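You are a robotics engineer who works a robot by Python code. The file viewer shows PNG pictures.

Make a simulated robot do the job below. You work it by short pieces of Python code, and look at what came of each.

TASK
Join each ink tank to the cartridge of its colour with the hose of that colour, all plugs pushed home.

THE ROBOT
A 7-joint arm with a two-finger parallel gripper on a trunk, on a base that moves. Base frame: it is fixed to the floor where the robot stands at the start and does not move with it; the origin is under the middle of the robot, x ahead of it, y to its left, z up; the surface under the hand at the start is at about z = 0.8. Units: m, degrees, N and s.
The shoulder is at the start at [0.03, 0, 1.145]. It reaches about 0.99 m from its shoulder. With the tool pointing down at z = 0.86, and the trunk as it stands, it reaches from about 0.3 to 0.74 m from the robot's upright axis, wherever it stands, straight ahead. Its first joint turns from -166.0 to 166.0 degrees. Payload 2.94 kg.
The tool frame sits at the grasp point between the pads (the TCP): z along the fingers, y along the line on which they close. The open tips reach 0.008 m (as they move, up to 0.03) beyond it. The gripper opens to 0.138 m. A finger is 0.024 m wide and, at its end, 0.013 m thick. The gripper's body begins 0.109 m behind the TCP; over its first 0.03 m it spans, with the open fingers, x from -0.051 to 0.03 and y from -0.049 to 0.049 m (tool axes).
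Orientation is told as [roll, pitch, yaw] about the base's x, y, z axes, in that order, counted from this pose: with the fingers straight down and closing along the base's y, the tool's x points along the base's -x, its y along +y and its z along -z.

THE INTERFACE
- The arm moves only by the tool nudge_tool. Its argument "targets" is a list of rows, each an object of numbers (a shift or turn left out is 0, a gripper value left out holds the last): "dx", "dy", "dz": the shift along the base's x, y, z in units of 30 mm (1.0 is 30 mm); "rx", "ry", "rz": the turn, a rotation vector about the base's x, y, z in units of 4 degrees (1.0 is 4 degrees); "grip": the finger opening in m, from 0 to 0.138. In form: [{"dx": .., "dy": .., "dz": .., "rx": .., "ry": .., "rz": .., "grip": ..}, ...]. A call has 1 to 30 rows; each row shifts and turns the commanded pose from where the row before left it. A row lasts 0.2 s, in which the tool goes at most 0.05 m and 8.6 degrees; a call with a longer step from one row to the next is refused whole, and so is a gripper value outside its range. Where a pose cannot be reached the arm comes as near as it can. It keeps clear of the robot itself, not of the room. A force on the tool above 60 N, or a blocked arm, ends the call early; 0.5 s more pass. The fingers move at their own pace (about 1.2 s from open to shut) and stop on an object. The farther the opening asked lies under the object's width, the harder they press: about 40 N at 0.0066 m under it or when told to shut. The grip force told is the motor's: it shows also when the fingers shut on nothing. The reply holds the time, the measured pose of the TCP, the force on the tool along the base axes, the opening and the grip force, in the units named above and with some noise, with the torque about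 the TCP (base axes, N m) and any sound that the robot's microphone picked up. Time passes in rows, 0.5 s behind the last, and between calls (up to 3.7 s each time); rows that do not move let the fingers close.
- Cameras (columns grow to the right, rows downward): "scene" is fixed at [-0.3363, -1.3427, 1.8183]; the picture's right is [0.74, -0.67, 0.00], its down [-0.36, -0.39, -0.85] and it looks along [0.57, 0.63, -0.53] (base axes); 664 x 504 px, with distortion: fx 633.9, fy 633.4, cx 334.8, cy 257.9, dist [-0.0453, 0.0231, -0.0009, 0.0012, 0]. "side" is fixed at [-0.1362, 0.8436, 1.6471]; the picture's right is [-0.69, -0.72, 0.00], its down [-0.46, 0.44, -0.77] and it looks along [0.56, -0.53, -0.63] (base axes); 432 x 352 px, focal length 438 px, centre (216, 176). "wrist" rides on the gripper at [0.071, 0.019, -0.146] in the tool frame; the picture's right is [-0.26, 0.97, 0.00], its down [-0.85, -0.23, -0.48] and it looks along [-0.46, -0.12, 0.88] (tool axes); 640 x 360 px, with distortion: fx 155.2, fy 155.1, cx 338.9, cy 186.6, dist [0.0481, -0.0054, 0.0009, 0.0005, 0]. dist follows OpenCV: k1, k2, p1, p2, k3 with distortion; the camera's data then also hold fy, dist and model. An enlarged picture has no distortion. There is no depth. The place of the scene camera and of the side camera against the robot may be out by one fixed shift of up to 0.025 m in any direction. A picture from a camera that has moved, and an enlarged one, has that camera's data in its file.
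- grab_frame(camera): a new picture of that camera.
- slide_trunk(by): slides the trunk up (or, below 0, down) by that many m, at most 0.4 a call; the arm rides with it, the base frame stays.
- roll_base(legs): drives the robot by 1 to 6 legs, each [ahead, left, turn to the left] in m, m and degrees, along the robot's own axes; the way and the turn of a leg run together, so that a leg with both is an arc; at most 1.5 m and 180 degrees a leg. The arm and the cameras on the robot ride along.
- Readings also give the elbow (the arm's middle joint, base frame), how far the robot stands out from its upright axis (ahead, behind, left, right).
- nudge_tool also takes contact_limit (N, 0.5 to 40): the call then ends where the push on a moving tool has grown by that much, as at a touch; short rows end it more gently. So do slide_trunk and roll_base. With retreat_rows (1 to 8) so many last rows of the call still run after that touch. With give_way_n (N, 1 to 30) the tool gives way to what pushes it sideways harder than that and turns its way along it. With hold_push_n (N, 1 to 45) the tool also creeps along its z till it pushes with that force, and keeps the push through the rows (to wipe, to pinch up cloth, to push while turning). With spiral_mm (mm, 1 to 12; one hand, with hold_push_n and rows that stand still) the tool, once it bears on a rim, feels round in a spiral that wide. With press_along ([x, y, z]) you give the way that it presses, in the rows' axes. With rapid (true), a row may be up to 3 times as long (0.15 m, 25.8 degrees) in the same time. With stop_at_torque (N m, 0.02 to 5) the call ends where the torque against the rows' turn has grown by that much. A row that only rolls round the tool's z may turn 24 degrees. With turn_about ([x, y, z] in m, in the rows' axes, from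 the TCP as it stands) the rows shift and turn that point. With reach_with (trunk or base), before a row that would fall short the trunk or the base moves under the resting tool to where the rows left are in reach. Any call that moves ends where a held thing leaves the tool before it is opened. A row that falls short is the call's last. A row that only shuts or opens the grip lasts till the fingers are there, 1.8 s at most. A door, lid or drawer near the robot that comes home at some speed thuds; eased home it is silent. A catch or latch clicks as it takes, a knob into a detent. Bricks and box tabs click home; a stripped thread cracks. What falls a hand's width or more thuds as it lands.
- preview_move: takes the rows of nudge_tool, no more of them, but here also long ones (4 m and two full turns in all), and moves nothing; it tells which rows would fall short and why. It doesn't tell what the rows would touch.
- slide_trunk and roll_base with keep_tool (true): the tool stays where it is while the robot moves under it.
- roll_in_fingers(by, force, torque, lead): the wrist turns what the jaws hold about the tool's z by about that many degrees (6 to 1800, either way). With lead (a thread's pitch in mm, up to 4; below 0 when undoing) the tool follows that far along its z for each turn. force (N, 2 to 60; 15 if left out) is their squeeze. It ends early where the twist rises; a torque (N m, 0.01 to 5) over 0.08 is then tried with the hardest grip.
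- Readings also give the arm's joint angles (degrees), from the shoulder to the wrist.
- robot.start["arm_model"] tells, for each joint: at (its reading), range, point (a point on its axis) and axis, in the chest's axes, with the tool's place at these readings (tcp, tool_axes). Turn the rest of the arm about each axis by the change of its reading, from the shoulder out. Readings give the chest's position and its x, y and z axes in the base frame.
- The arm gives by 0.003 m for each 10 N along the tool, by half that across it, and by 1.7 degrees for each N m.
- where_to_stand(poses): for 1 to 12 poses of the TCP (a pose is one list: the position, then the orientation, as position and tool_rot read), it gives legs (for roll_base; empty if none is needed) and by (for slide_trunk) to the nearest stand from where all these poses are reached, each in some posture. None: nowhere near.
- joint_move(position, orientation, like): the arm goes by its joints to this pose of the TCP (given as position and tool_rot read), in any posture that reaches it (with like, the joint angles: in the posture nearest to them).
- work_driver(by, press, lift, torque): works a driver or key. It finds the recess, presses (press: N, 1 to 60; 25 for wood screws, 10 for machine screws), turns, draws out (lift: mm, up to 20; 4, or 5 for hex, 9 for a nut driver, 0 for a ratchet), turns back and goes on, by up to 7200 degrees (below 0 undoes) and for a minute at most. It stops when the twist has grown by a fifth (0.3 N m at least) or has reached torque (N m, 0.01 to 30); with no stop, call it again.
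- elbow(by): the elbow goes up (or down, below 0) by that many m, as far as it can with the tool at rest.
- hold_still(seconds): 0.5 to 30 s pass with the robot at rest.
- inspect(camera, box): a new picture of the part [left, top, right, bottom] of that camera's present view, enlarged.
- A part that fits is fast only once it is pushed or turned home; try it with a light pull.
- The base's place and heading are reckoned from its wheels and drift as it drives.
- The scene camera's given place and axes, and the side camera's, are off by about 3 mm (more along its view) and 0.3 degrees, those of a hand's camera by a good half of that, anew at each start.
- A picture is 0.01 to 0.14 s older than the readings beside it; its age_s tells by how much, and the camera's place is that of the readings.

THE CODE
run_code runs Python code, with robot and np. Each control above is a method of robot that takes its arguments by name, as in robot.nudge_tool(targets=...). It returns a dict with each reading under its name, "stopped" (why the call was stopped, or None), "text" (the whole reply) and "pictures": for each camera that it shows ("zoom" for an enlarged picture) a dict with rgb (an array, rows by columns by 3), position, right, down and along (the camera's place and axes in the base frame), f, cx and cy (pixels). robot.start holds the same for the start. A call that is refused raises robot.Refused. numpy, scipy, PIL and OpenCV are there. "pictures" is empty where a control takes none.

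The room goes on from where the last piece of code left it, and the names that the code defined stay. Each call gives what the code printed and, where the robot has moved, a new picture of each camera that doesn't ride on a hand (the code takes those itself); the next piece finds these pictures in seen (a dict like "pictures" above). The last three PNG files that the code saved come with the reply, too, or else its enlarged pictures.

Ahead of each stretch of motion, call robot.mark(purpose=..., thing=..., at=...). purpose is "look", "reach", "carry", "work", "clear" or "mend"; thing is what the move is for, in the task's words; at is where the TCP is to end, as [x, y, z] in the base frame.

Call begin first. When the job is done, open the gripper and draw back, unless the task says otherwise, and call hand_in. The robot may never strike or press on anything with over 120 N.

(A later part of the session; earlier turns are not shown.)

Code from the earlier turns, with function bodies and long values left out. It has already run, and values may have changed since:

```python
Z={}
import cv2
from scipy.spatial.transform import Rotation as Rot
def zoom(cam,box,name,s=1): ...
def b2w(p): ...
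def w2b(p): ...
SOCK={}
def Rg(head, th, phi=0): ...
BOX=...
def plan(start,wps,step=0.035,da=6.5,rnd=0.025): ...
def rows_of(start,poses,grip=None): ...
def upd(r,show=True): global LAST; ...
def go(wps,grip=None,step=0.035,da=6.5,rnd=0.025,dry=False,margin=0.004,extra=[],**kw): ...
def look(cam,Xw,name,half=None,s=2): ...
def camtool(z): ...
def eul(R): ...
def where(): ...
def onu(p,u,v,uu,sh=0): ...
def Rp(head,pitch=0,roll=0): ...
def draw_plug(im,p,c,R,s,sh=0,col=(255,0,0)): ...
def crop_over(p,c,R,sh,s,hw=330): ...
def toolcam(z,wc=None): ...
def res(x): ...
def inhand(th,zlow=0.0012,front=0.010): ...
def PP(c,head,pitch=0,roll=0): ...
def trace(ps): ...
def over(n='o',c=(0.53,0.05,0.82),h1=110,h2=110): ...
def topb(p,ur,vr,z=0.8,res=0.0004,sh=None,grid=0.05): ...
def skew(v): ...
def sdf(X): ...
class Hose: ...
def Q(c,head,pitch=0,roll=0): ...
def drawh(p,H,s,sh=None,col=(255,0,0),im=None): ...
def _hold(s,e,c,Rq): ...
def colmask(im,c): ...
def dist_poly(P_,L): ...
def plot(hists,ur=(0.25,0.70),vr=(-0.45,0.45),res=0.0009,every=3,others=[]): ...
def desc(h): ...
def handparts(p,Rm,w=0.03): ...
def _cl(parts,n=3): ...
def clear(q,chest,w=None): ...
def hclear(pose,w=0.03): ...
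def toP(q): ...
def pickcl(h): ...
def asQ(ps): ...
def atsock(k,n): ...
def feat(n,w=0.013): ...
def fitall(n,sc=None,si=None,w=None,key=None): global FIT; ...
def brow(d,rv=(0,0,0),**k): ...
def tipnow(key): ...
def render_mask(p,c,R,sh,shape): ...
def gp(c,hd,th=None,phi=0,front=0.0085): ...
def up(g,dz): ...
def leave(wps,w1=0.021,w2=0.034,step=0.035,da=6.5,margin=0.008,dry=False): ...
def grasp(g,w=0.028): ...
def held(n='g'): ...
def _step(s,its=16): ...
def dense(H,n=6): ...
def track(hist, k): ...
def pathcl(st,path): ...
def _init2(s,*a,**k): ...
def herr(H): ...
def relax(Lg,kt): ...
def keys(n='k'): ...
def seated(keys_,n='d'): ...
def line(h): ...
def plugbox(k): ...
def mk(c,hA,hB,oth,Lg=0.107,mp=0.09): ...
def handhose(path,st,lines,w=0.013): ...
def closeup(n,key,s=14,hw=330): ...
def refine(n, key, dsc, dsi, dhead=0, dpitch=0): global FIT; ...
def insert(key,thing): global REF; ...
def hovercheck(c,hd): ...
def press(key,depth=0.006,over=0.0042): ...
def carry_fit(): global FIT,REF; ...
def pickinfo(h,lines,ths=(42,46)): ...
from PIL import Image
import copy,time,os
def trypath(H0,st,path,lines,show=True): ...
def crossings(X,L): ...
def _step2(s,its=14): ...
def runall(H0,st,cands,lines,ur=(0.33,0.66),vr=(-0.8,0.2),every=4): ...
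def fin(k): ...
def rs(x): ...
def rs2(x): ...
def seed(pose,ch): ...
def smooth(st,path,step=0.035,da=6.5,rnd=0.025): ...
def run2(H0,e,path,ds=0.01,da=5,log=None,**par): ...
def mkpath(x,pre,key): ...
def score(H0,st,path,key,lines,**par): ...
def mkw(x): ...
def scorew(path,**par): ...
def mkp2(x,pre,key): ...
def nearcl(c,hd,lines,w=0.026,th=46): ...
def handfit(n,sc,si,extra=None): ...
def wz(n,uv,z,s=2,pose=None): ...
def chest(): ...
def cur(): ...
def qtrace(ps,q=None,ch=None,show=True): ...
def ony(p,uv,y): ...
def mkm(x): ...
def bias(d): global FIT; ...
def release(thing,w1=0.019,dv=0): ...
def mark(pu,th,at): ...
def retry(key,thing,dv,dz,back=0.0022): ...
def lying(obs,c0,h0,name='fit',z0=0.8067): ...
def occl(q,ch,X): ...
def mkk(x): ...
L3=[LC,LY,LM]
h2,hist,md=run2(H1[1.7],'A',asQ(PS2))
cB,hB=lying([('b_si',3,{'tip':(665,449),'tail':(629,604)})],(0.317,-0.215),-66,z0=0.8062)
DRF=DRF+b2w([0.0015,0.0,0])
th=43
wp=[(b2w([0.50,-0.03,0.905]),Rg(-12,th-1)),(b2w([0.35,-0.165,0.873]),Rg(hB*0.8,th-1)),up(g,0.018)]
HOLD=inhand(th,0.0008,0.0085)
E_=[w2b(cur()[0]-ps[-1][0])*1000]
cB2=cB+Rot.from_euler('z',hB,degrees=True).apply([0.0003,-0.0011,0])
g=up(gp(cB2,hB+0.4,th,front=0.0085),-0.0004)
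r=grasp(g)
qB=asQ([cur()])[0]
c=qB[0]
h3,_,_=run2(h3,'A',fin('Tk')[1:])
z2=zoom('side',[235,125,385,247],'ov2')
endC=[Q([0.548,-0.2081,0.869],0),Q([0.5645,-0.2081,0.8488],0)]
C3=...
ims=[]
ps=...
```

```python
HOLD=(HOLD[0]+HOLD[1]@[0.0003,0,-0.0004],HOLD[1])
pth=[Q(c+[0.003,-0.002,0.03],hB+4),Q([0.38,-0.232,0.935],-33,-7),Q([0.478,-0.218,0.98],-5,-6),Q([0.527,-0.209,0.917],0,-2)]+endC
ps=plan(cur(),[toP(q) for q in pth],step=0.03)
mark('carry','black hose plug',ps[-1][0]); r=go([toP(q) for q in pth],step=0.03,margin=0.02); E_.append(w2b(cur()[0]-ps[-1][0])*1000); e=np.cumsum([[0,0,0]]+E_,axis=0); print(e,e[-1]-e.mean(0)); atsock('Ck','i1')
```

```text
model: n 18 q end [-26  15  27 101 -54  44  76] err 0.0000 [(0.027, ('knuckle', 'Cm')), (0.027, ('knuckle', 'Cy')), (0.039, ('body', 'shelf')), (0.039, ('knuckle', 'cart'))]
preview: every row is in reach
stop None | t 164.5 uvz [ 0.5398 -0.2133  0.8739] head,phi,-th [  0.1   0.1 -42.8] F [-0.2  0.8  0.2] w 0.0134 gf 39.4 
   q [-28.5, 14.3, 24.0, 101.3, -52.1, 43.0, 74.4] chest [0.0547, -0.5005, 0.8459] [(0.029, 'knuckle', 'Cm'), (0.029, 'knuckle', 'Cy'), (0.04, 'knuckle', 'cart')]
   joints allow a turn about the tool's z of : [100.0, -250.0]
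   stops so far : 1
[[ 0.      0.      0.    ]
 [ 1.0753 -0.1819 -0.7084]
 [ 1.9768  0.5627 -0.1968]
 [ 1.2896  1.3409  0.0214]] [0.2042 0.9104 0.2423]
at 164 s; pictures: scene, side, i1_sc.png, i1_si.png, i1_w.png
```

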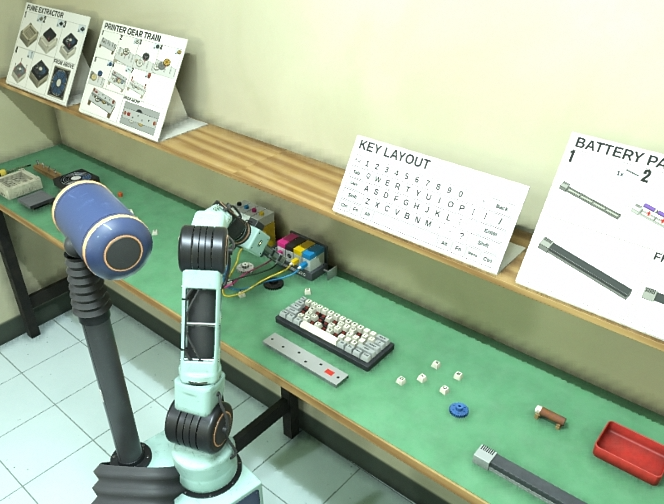

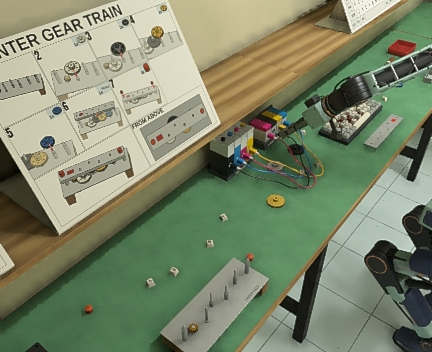

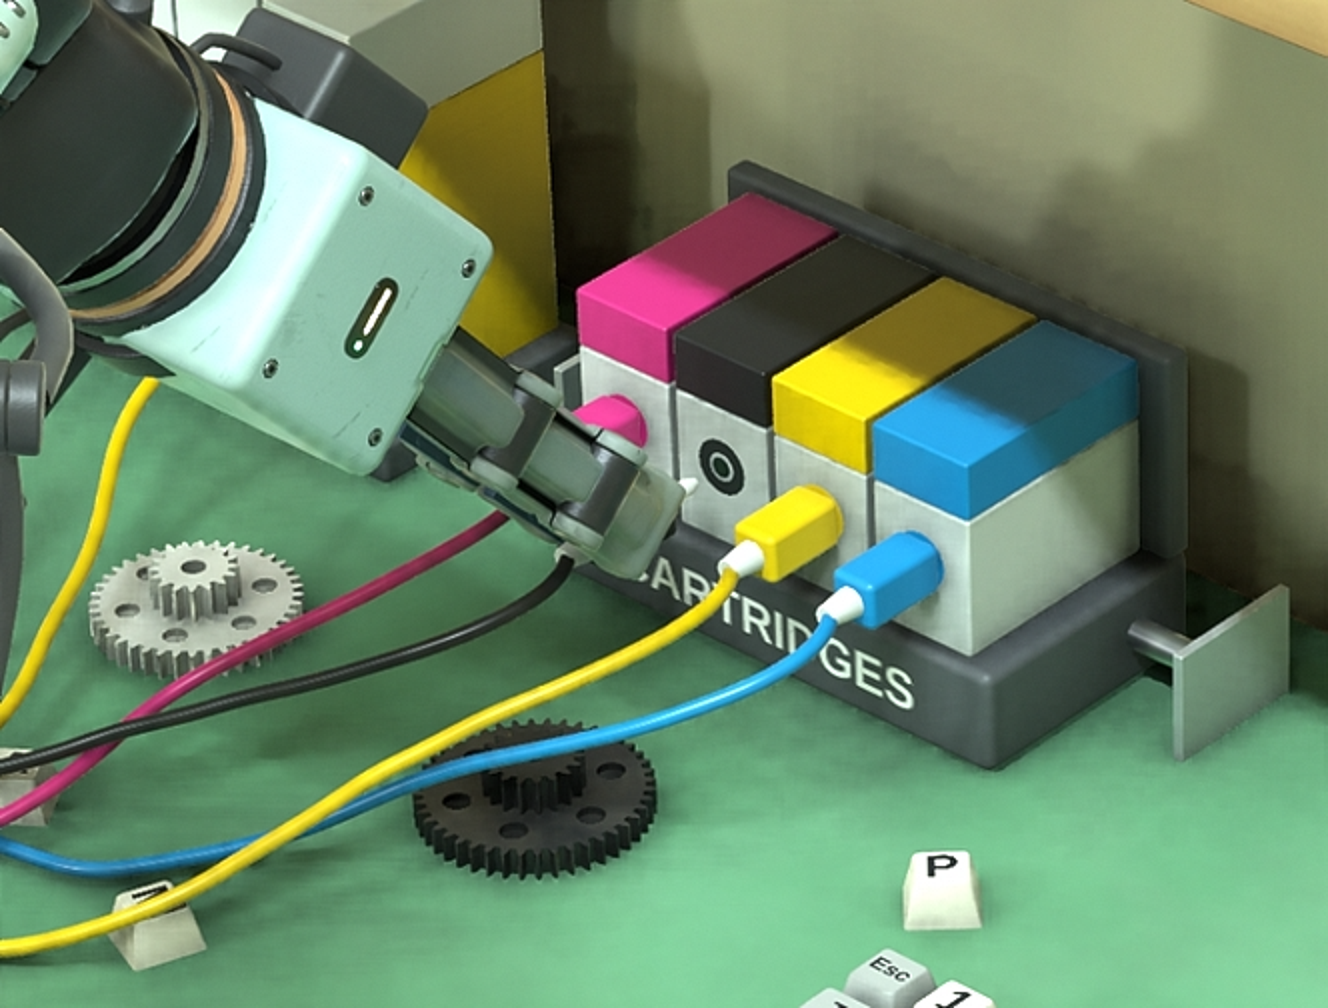

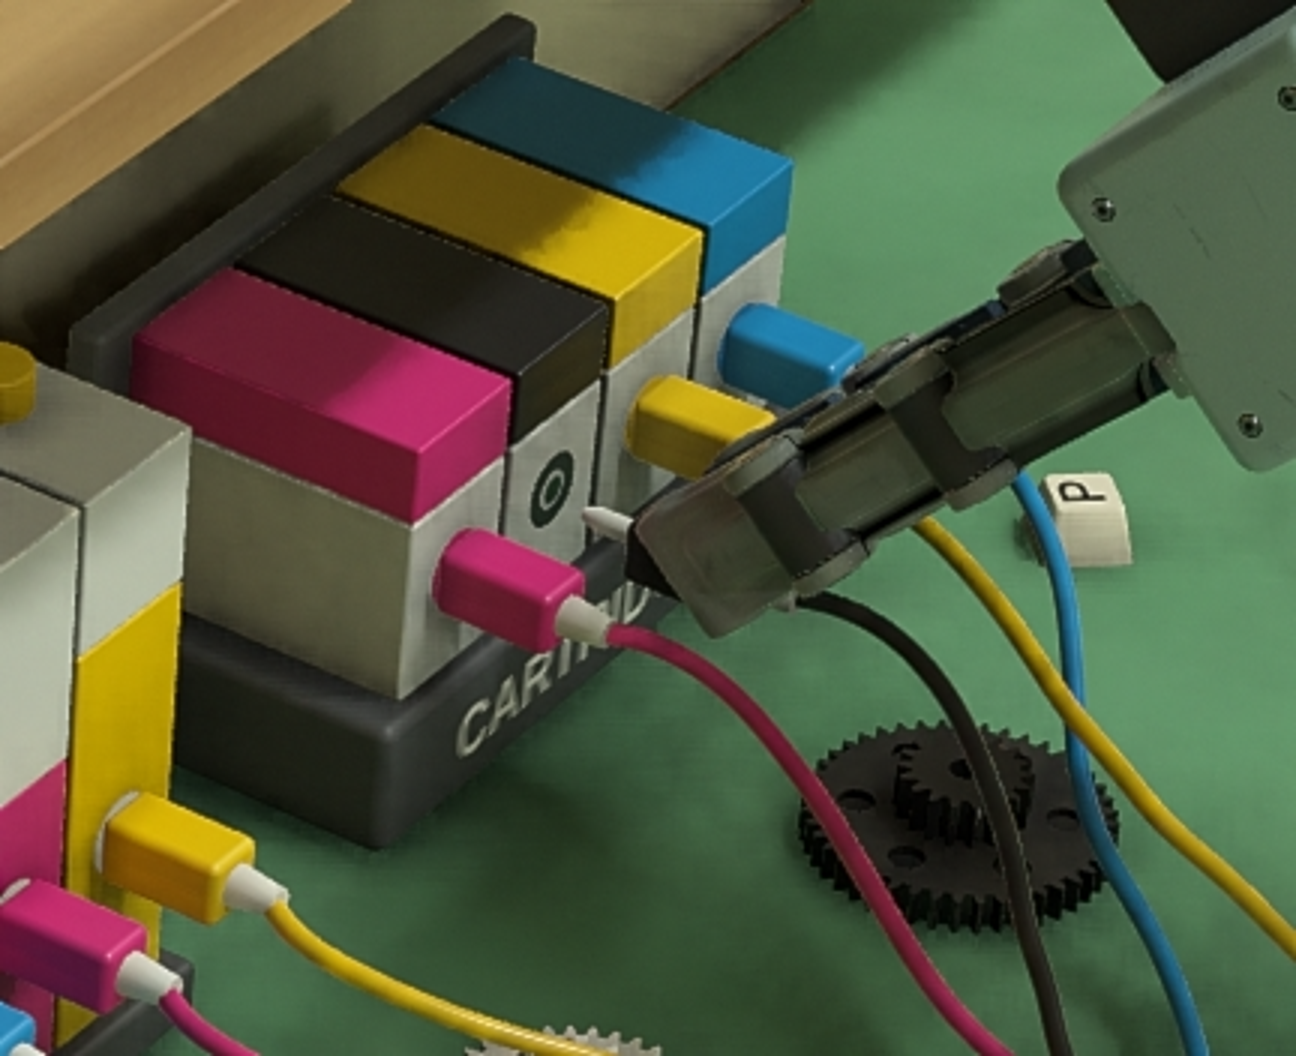

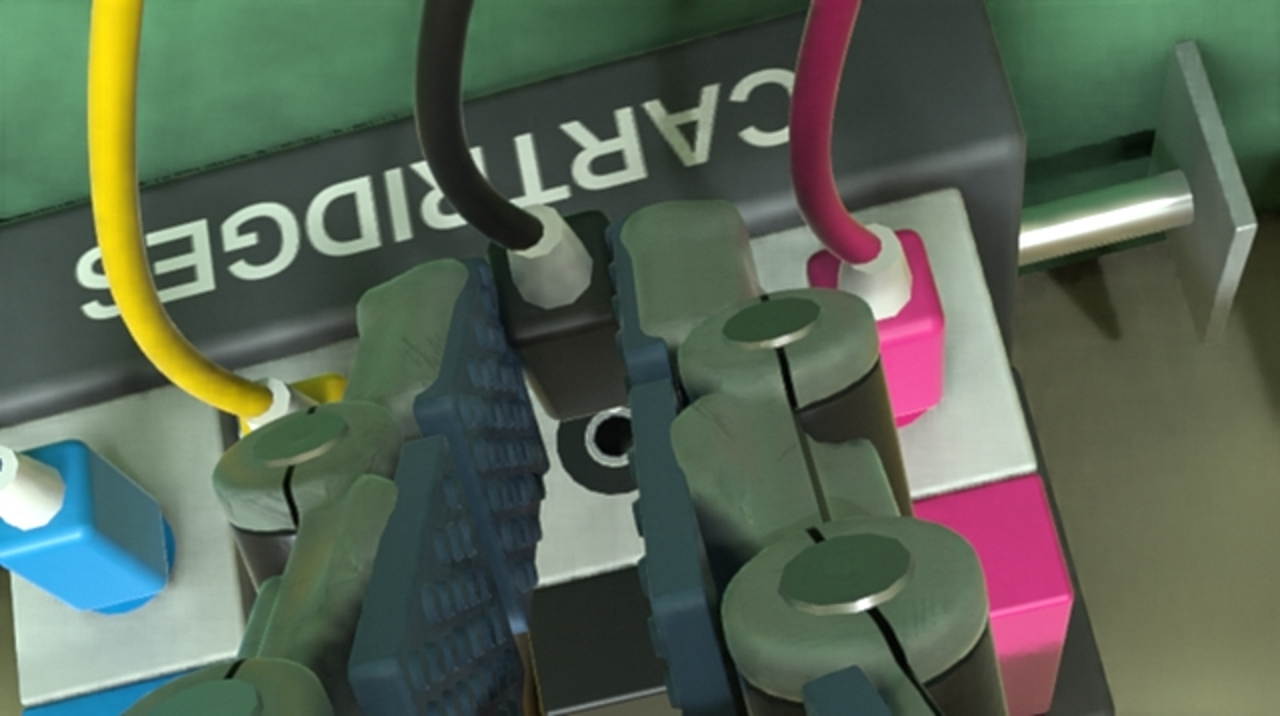

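```python
fitall('i1',sc={'Ru1':(366,196),'Ru2':(467,268),'Rd1':(270,369),'Rd2':(374,437),'tip':(694,485)},si={'Lu2':(1103,209),'Ld2':(1250,424),'tip':(587,515)},w={'Ck':(615,436),'tail':(533,233),'topfront':(590,414),'botrear':(588,211)},key='Ck')
closeup('i1','Ck')
```

```text
offset [-0.0002  0.0005 -0.0002] [-0.1  -0.03 -0.05] inhand [ 0.0012 -0.0001 -0.0005] [-0.3  1.1 -0.4] 
res [-0.6 -0.1  0.6  0.1 -0.2 -0.1  0.5  0.3 -0.9 -0.3  0.  -0.3 -0.1  0.3 -0.6 -1.4  0.7  1.2 -0.3 -0.1  1.9 -1.1] 
tip [ 0.5888 -0.2069  0.8477] head,pitch,roll [-0.24 -1.23 -0.22]
socket - tip (mm) [ 8.51 -1.22  1.41]
at 164 s; pictures: fit.png, close.png
```

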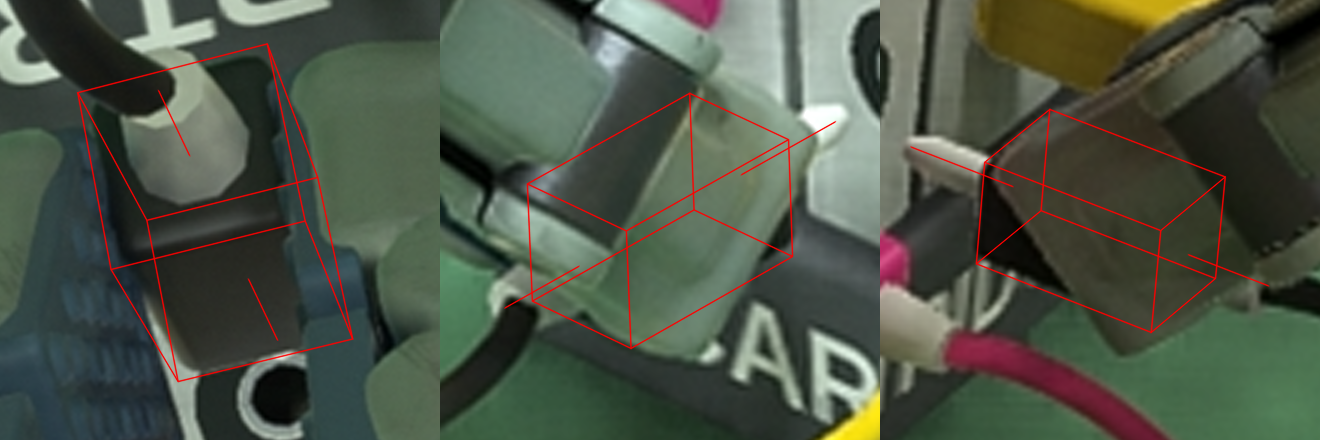

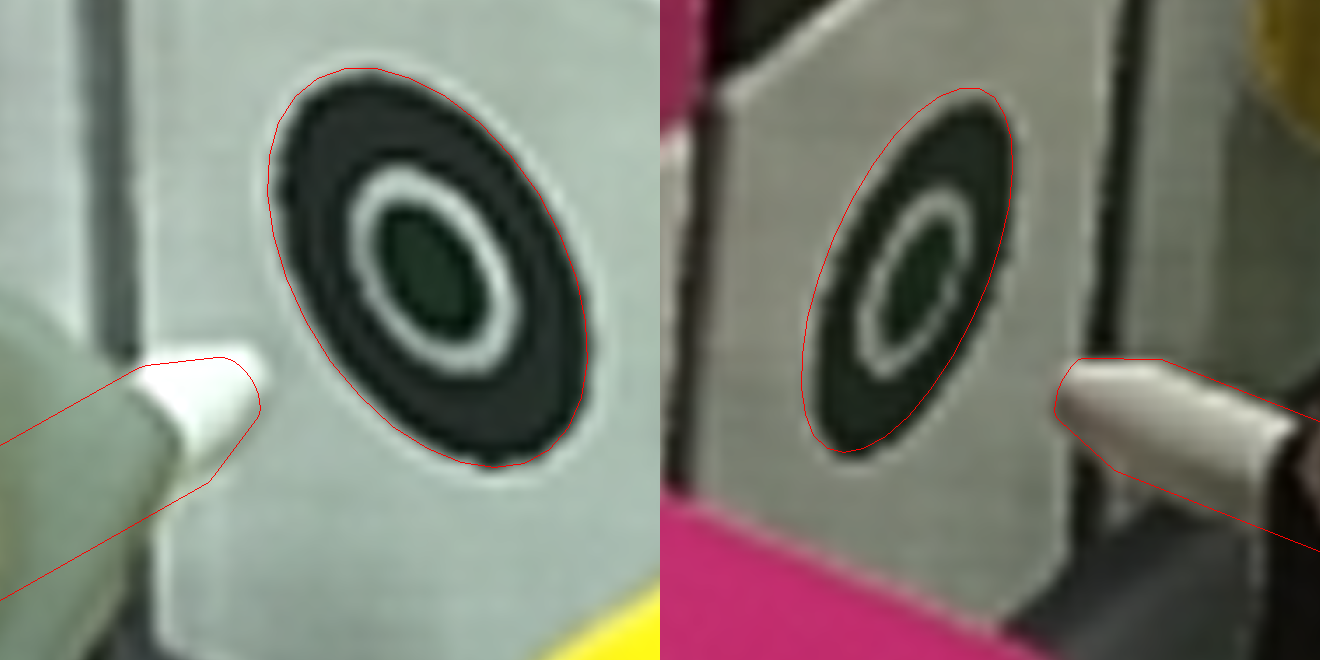

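```python
refine('i1','Ck',(3,-14),(-7,-10),dpitch=0.7)
BI=np.array([0,0.0008,0.0]); bias(BI); ok=insert('Ck','black hose plug'); print(ok); bias(-BI); seated(['Ck'])
if not ok:
    carry_fit(); tipnow('Ck'); atsock('Ck','i1'); closeup('i1','Ck')
    for k in ('sc','si','w'): os.remove('i1_%s.png'%k)
```

```text
tip refined by (mm) [0.29 0.1  0.39]
d [ 8.22 -0.52  1.02] turn [ 0. -0.  0.]
stop None | t 165.9 uvz [ 0.5525 -0.2151  0.8758] head,phi,-th [  0.1   0.1 -42.6] F [-2.6 -0.1 -0.8] w 0.0134 gf 39.7 
   q [-27.8, 15.8, 23.7, 99.0, -51.5, 43.1, 72.6] chest [0.0545, -0.5006, 0.8459] [(0.02, 'knuckle', 'Cy'), (0.021, 'knuckle', 'Cm'), (0.026, 'knuckle', 'cart')]
   joints allow a turn about the tool's z of : [100.0, -250.0]
   stops so far : 1
tip - socket (mm) [ 4.8 -1.4  0.2] torque [-0.03  0.06 -0.03]
stop None | t 167.5 uvz [ 0.5591 -0.2141  0.8748] head,phi,-th [  0.2  -0.1 -42.7] F [-11.4  -1.8   1.7] w 0.0134 gf 40.2 
   q [-27.8, 16.9, 23.5, 97.7, -51.7, 43.4, 71.9] chest [0.0553, -0.5006, 0.8452] [(0.014, 'knuckle', 'Cm'), (0.014, 'knuckle', 'Cy'), (0.018, 'knuckle', 'cart')]
   mean force : [-11.14, -4.05, 1.26]
   joints allow a turn about the tool's z of : [100.0, -250.0]
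   heard : snap
   stops so far : 1
tip - socket (mm) [12.2 -1.4 -0.6] torque [-0.04  0.19 -0.05]
stop None | t 168.4 uvz [ 0.5589 -0.2144  0.8743] head,phi,-th [  0.3   0.1 -43.3] F [2.2 1.7 2.3] w 0.0134 gf 40.0 
   q [-28.1, 16.4, 23.2, 98.7, -52.7, 42.5, 73.1] chest [0.0551, -0.5002, 0.8455] [(0.015, 'knuckle', 'Cm'), (0.015, 'knuckle', 'Cy'), (0.02, 'knuckle', 'cart')]
   mean force : [1.8, 1.24, 1.48]
   joints allow a turn about the tool's z of : [100.0, -250.0]
   stops so far : 1
tip - socket (mm) [11.3 -0.8 -0.2] torque [ 0.03 -0.13  0.03]
True
at 168 s; pictures: scene, side, d_seat.png
```

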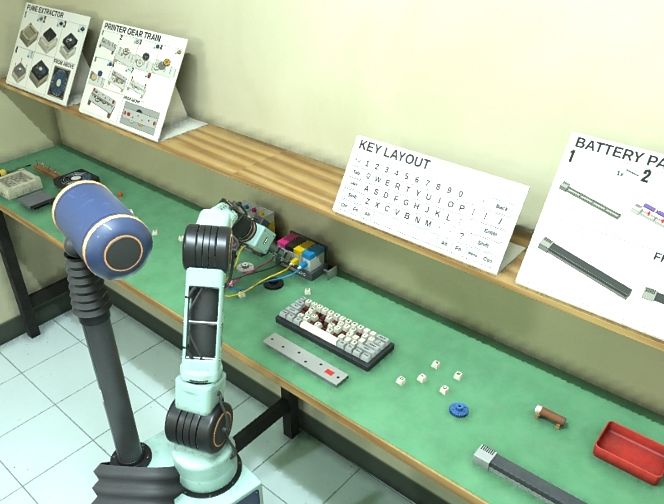

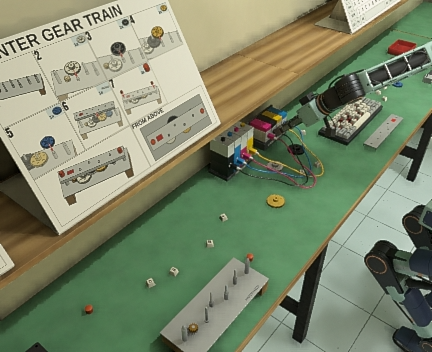

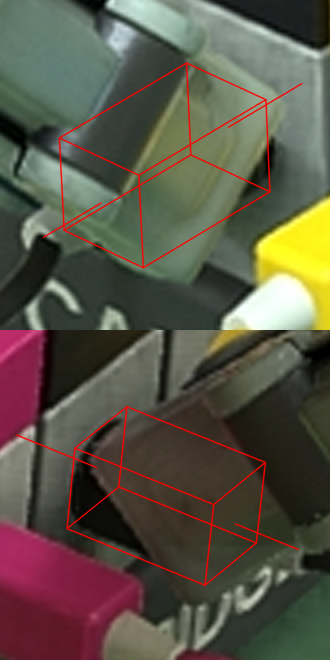

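```python
BOX['Ck']=plugbox('Ck'); p,R=cur()
ps=[(p+b2w(d),R) for d in ([0,0.0005,0],[0,0.0005,0],[-0.0005,0.0005,0],[-0.0025,0.0005,0.003],[-0.0075,0.0005,0.013])]
ps+=plan(ps[-1],[(p+b2w([-0.018,0,0.03]),R),(b2w([0.48,-0.19,0.945]),Rg(0,37)),(b2w([0.40,-0.16,1.02]),Rg(0,24))],0.03,5,0.02)
rows=rows_of((p,R),ps)
for i,rw in enumerate(rows): rw['grip']=0.019 if i<8 else 0.06
qs_,e_,c_=qtrace(ps,show=False); cl=min(clear(q,chest(),0.06)[0] for q in qs_[8:]); print(len(ps),e_[:,0].min(),qs_[-1].round(),cl,robot.preview_move(targets=rows)['text'])
assert e_[:,0].min()>0.05 and cl[0]>0.02
mark('clear','black hose plug',ps[-1][0]); r=upd(robot.nudge_tool(targets=rows))
seated(['Cm','Ck','Cy','Cc'],'d'); seated(['Tk','Tc','Tm','Ty'],'e'); z2=zoom('side',[190,90,350,220],'ov2',3)
```

```text
14 0.09323871057336991 [-33.  11.  33.  74. -26.  83.  57.] (0.051, 'body', 'shelf') every row is in reach
stop None | t 171.9 uvz [ 0.3946 -0.167   1.0209] head,phi,-th [ -0.1  -0.1 -23.4] F [ 0.5  0.  -0.2] w 0.0596 gf 0.0 
   q [-33.0, 10.6, 32.5, 74.3, -25.3, 83.7, 56.3] chest [0.0551, -0.5003, 0.8455] [(0.097, 'body', 'shelf'), (0.102, 'knuckle', 'shelf'), (0.129, 'knuckle', 'bracket')]
   joints allow a turn about the tool's z of : [120.0, -250.0]
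   stops so far : 1
at 172 s; pictures: scene, side, d_seat.png, e_seat.png, ov2.png
```

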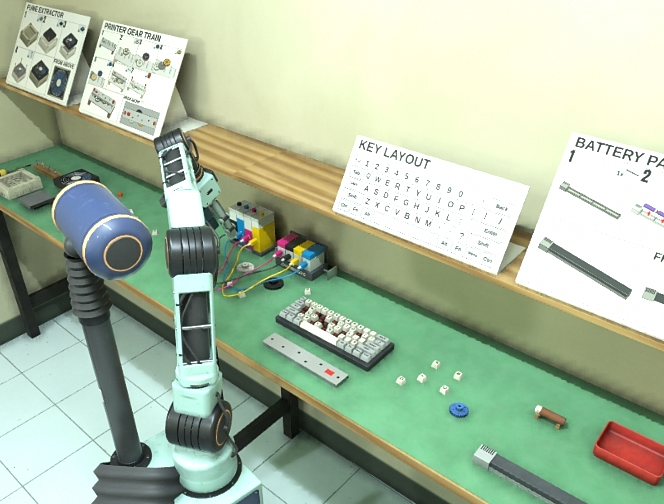

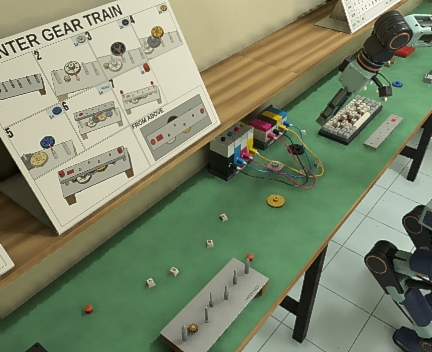

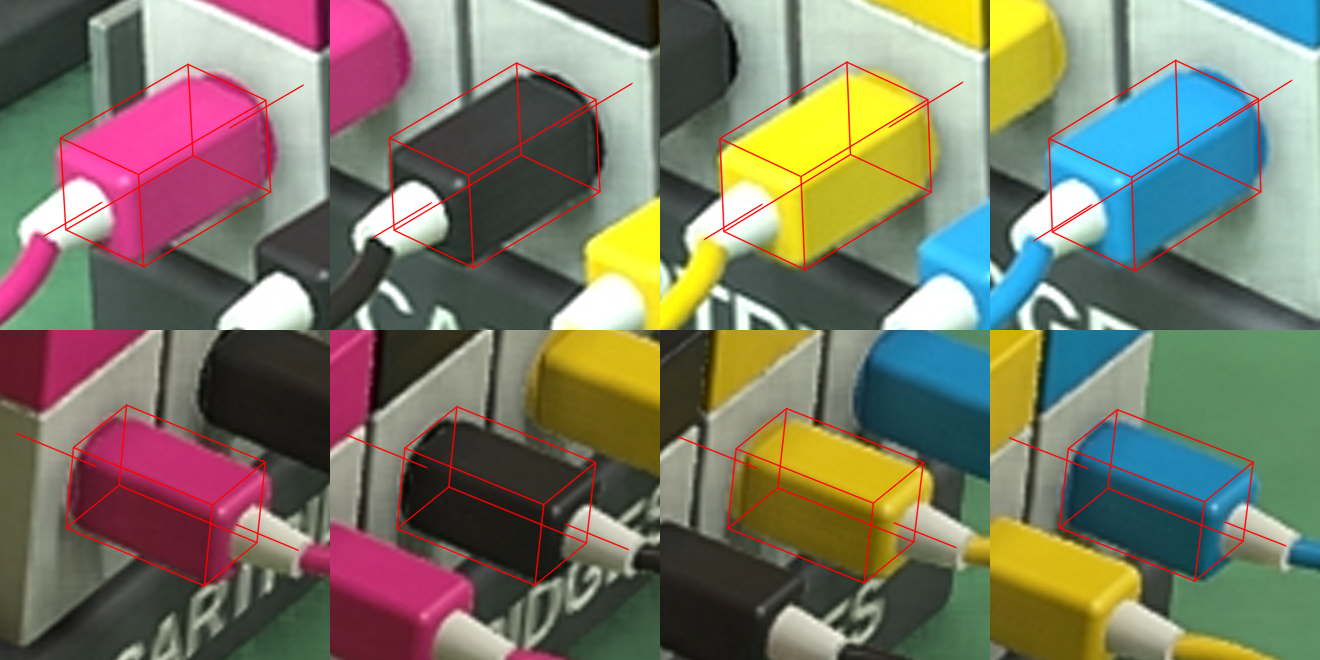

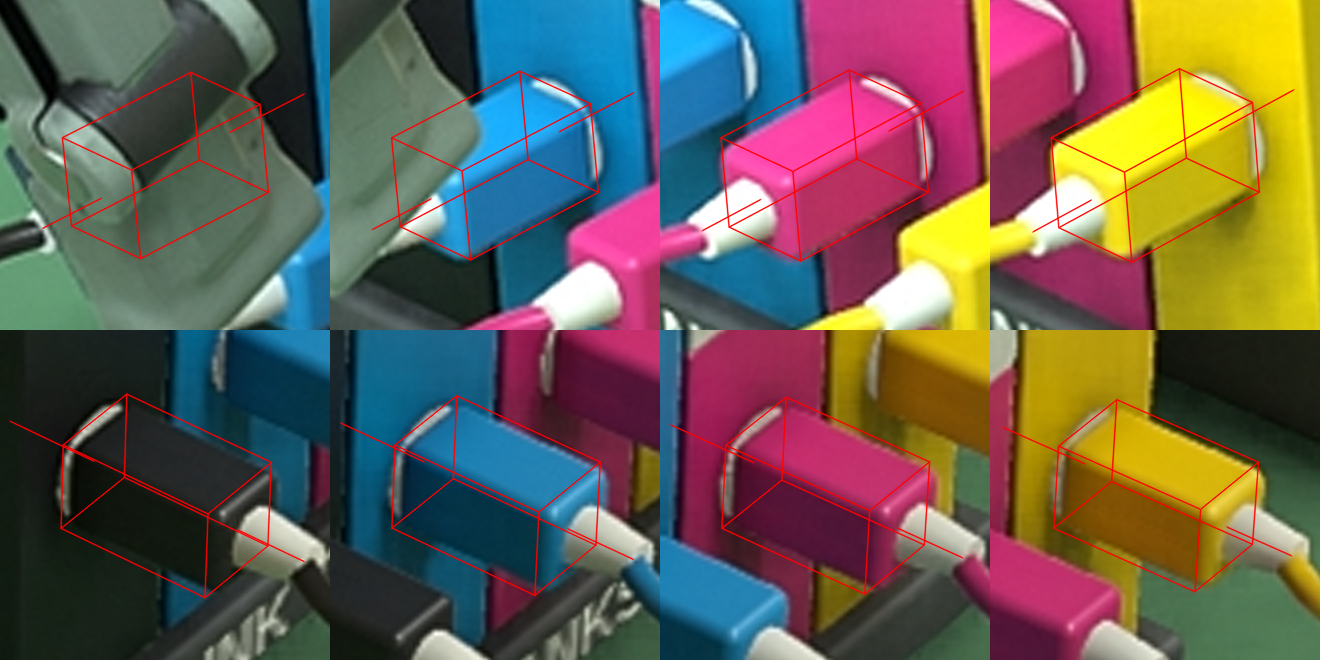

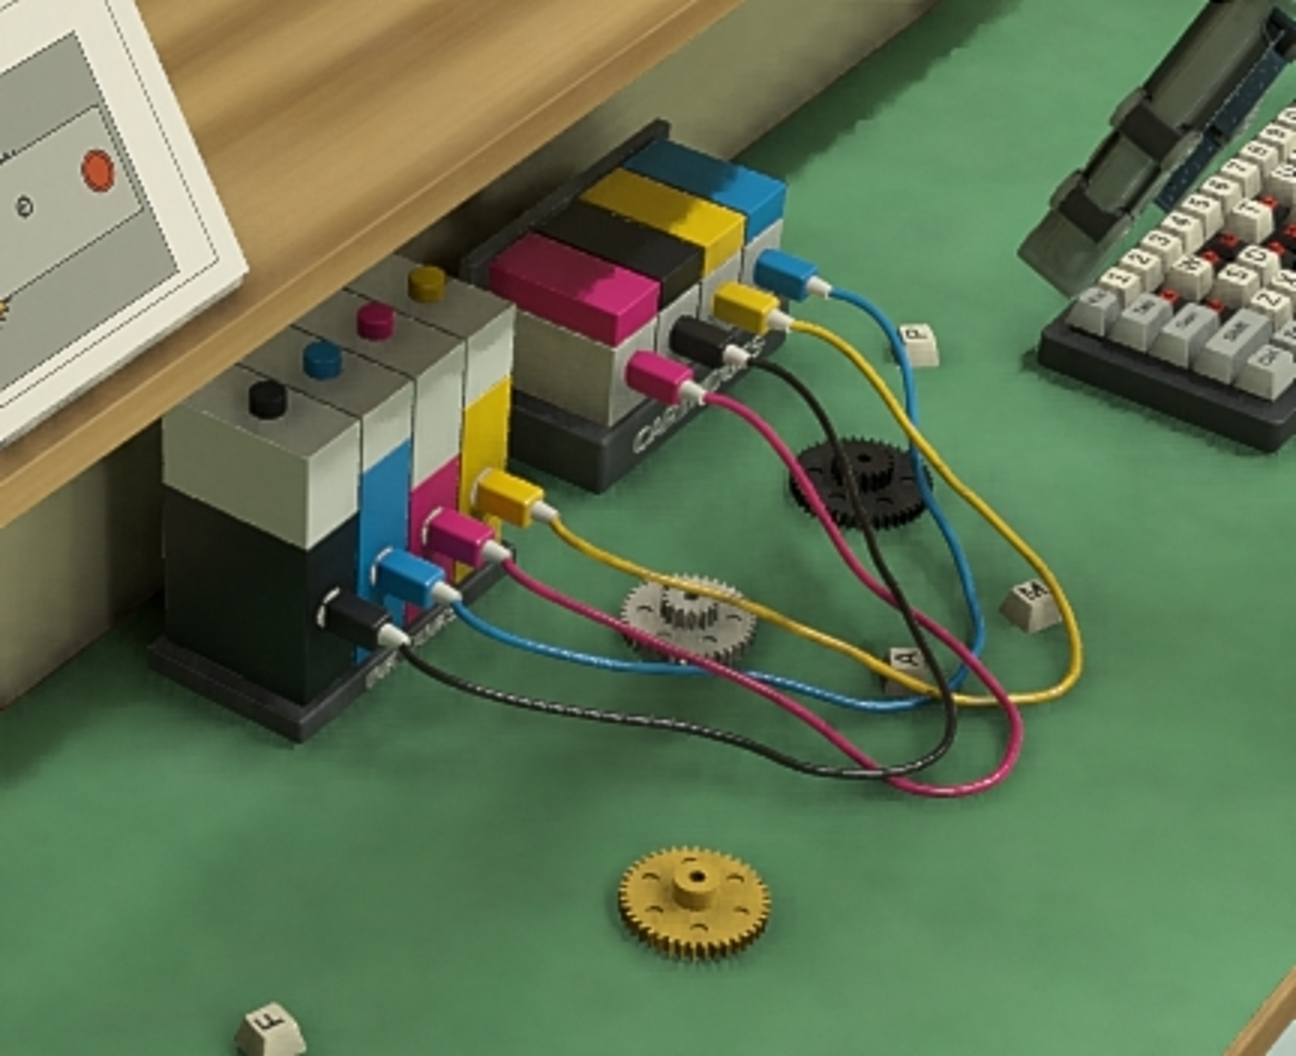

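```python
keys(); os.remove('k_sc.png')
X=b2w([0.52,-0.33,0.81]); look('scene',X,'p1_sc'); os.remove('p1_sc.png'); Image.fromarray(np.hstack([Z['p0_sc']['rgb'],Z['p1_sc']['rgb']])).save('kb.png')
a=np.hstack([robot.start['pictures']['scene']['rgb'],seen['scene']['rgb']]); b=np.hstack([robot.start['pictures']['side']['rgb'],seen['side']['rgb']])
b=cv2.resize(b,(a.shape[1],int(b.shape[0]*a.shape[1]/b.shape[1])),interpolation=cv2.INTER_CUBIC); Image.fromarray(np.vstack([a,b])).save('cmp.png')
```

```text
at 172 s; pictures: c.png, kb.png, cmp.png
```

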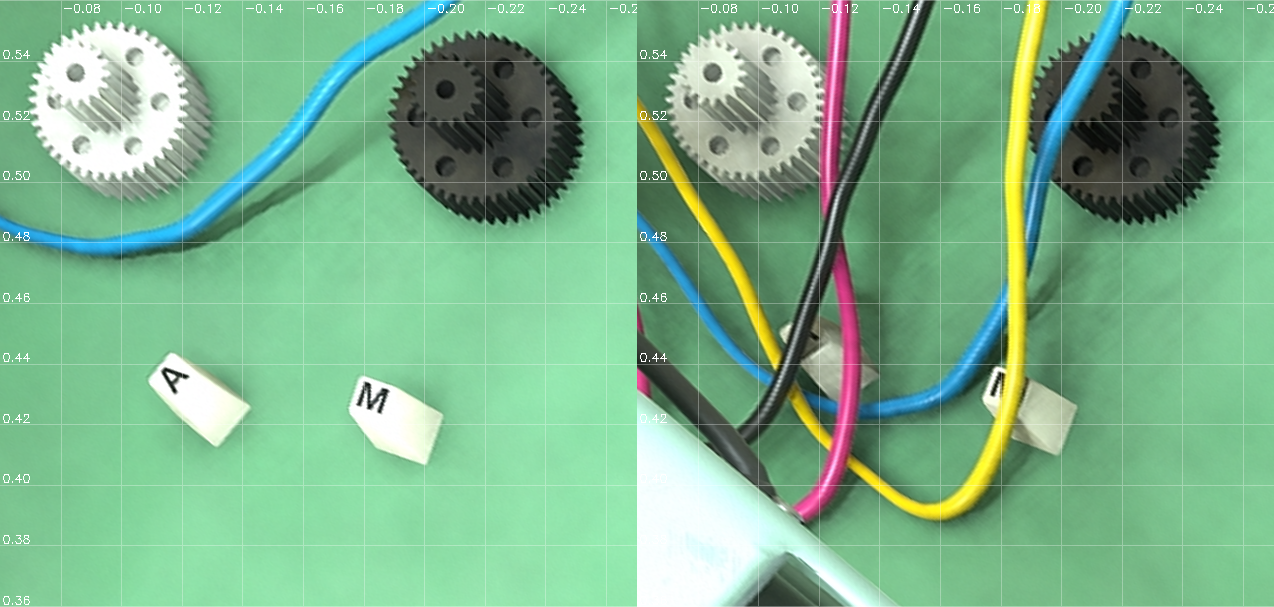

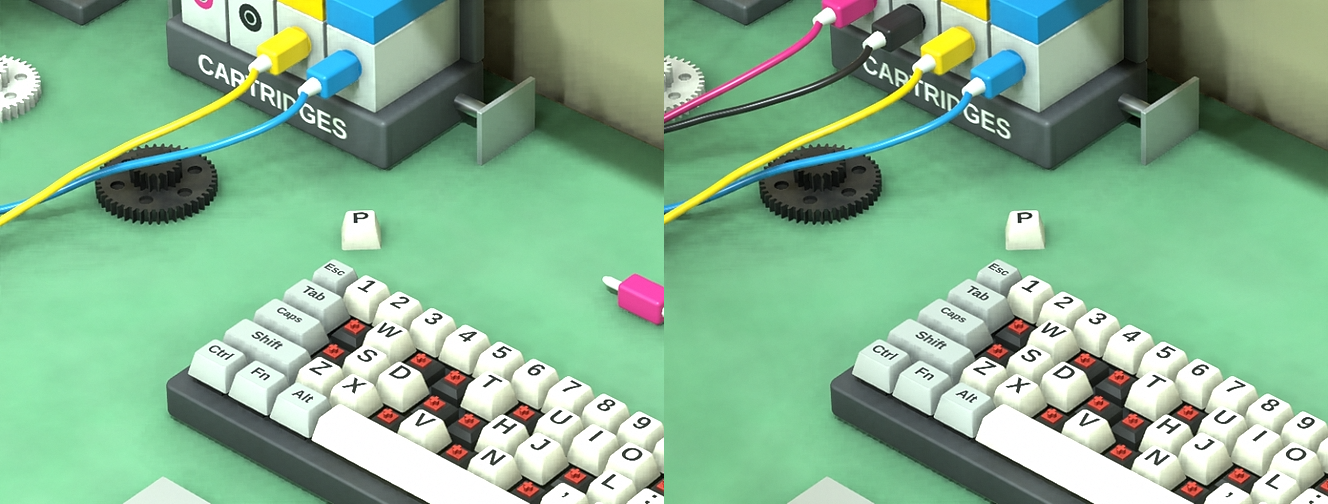

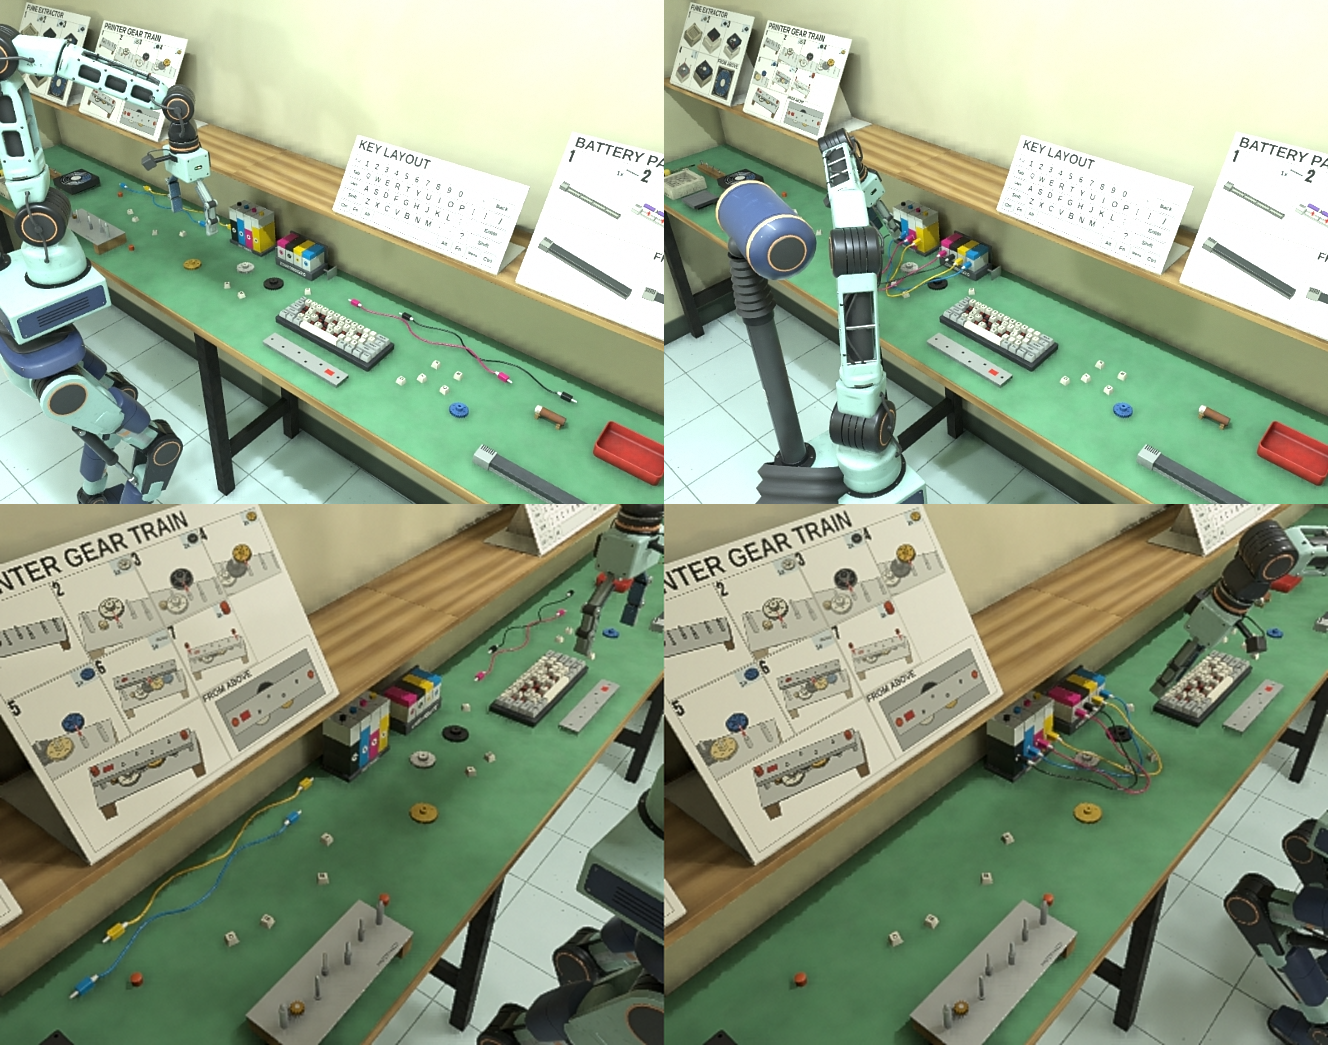

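Request:
hand_in()

```text
Handed in.
```

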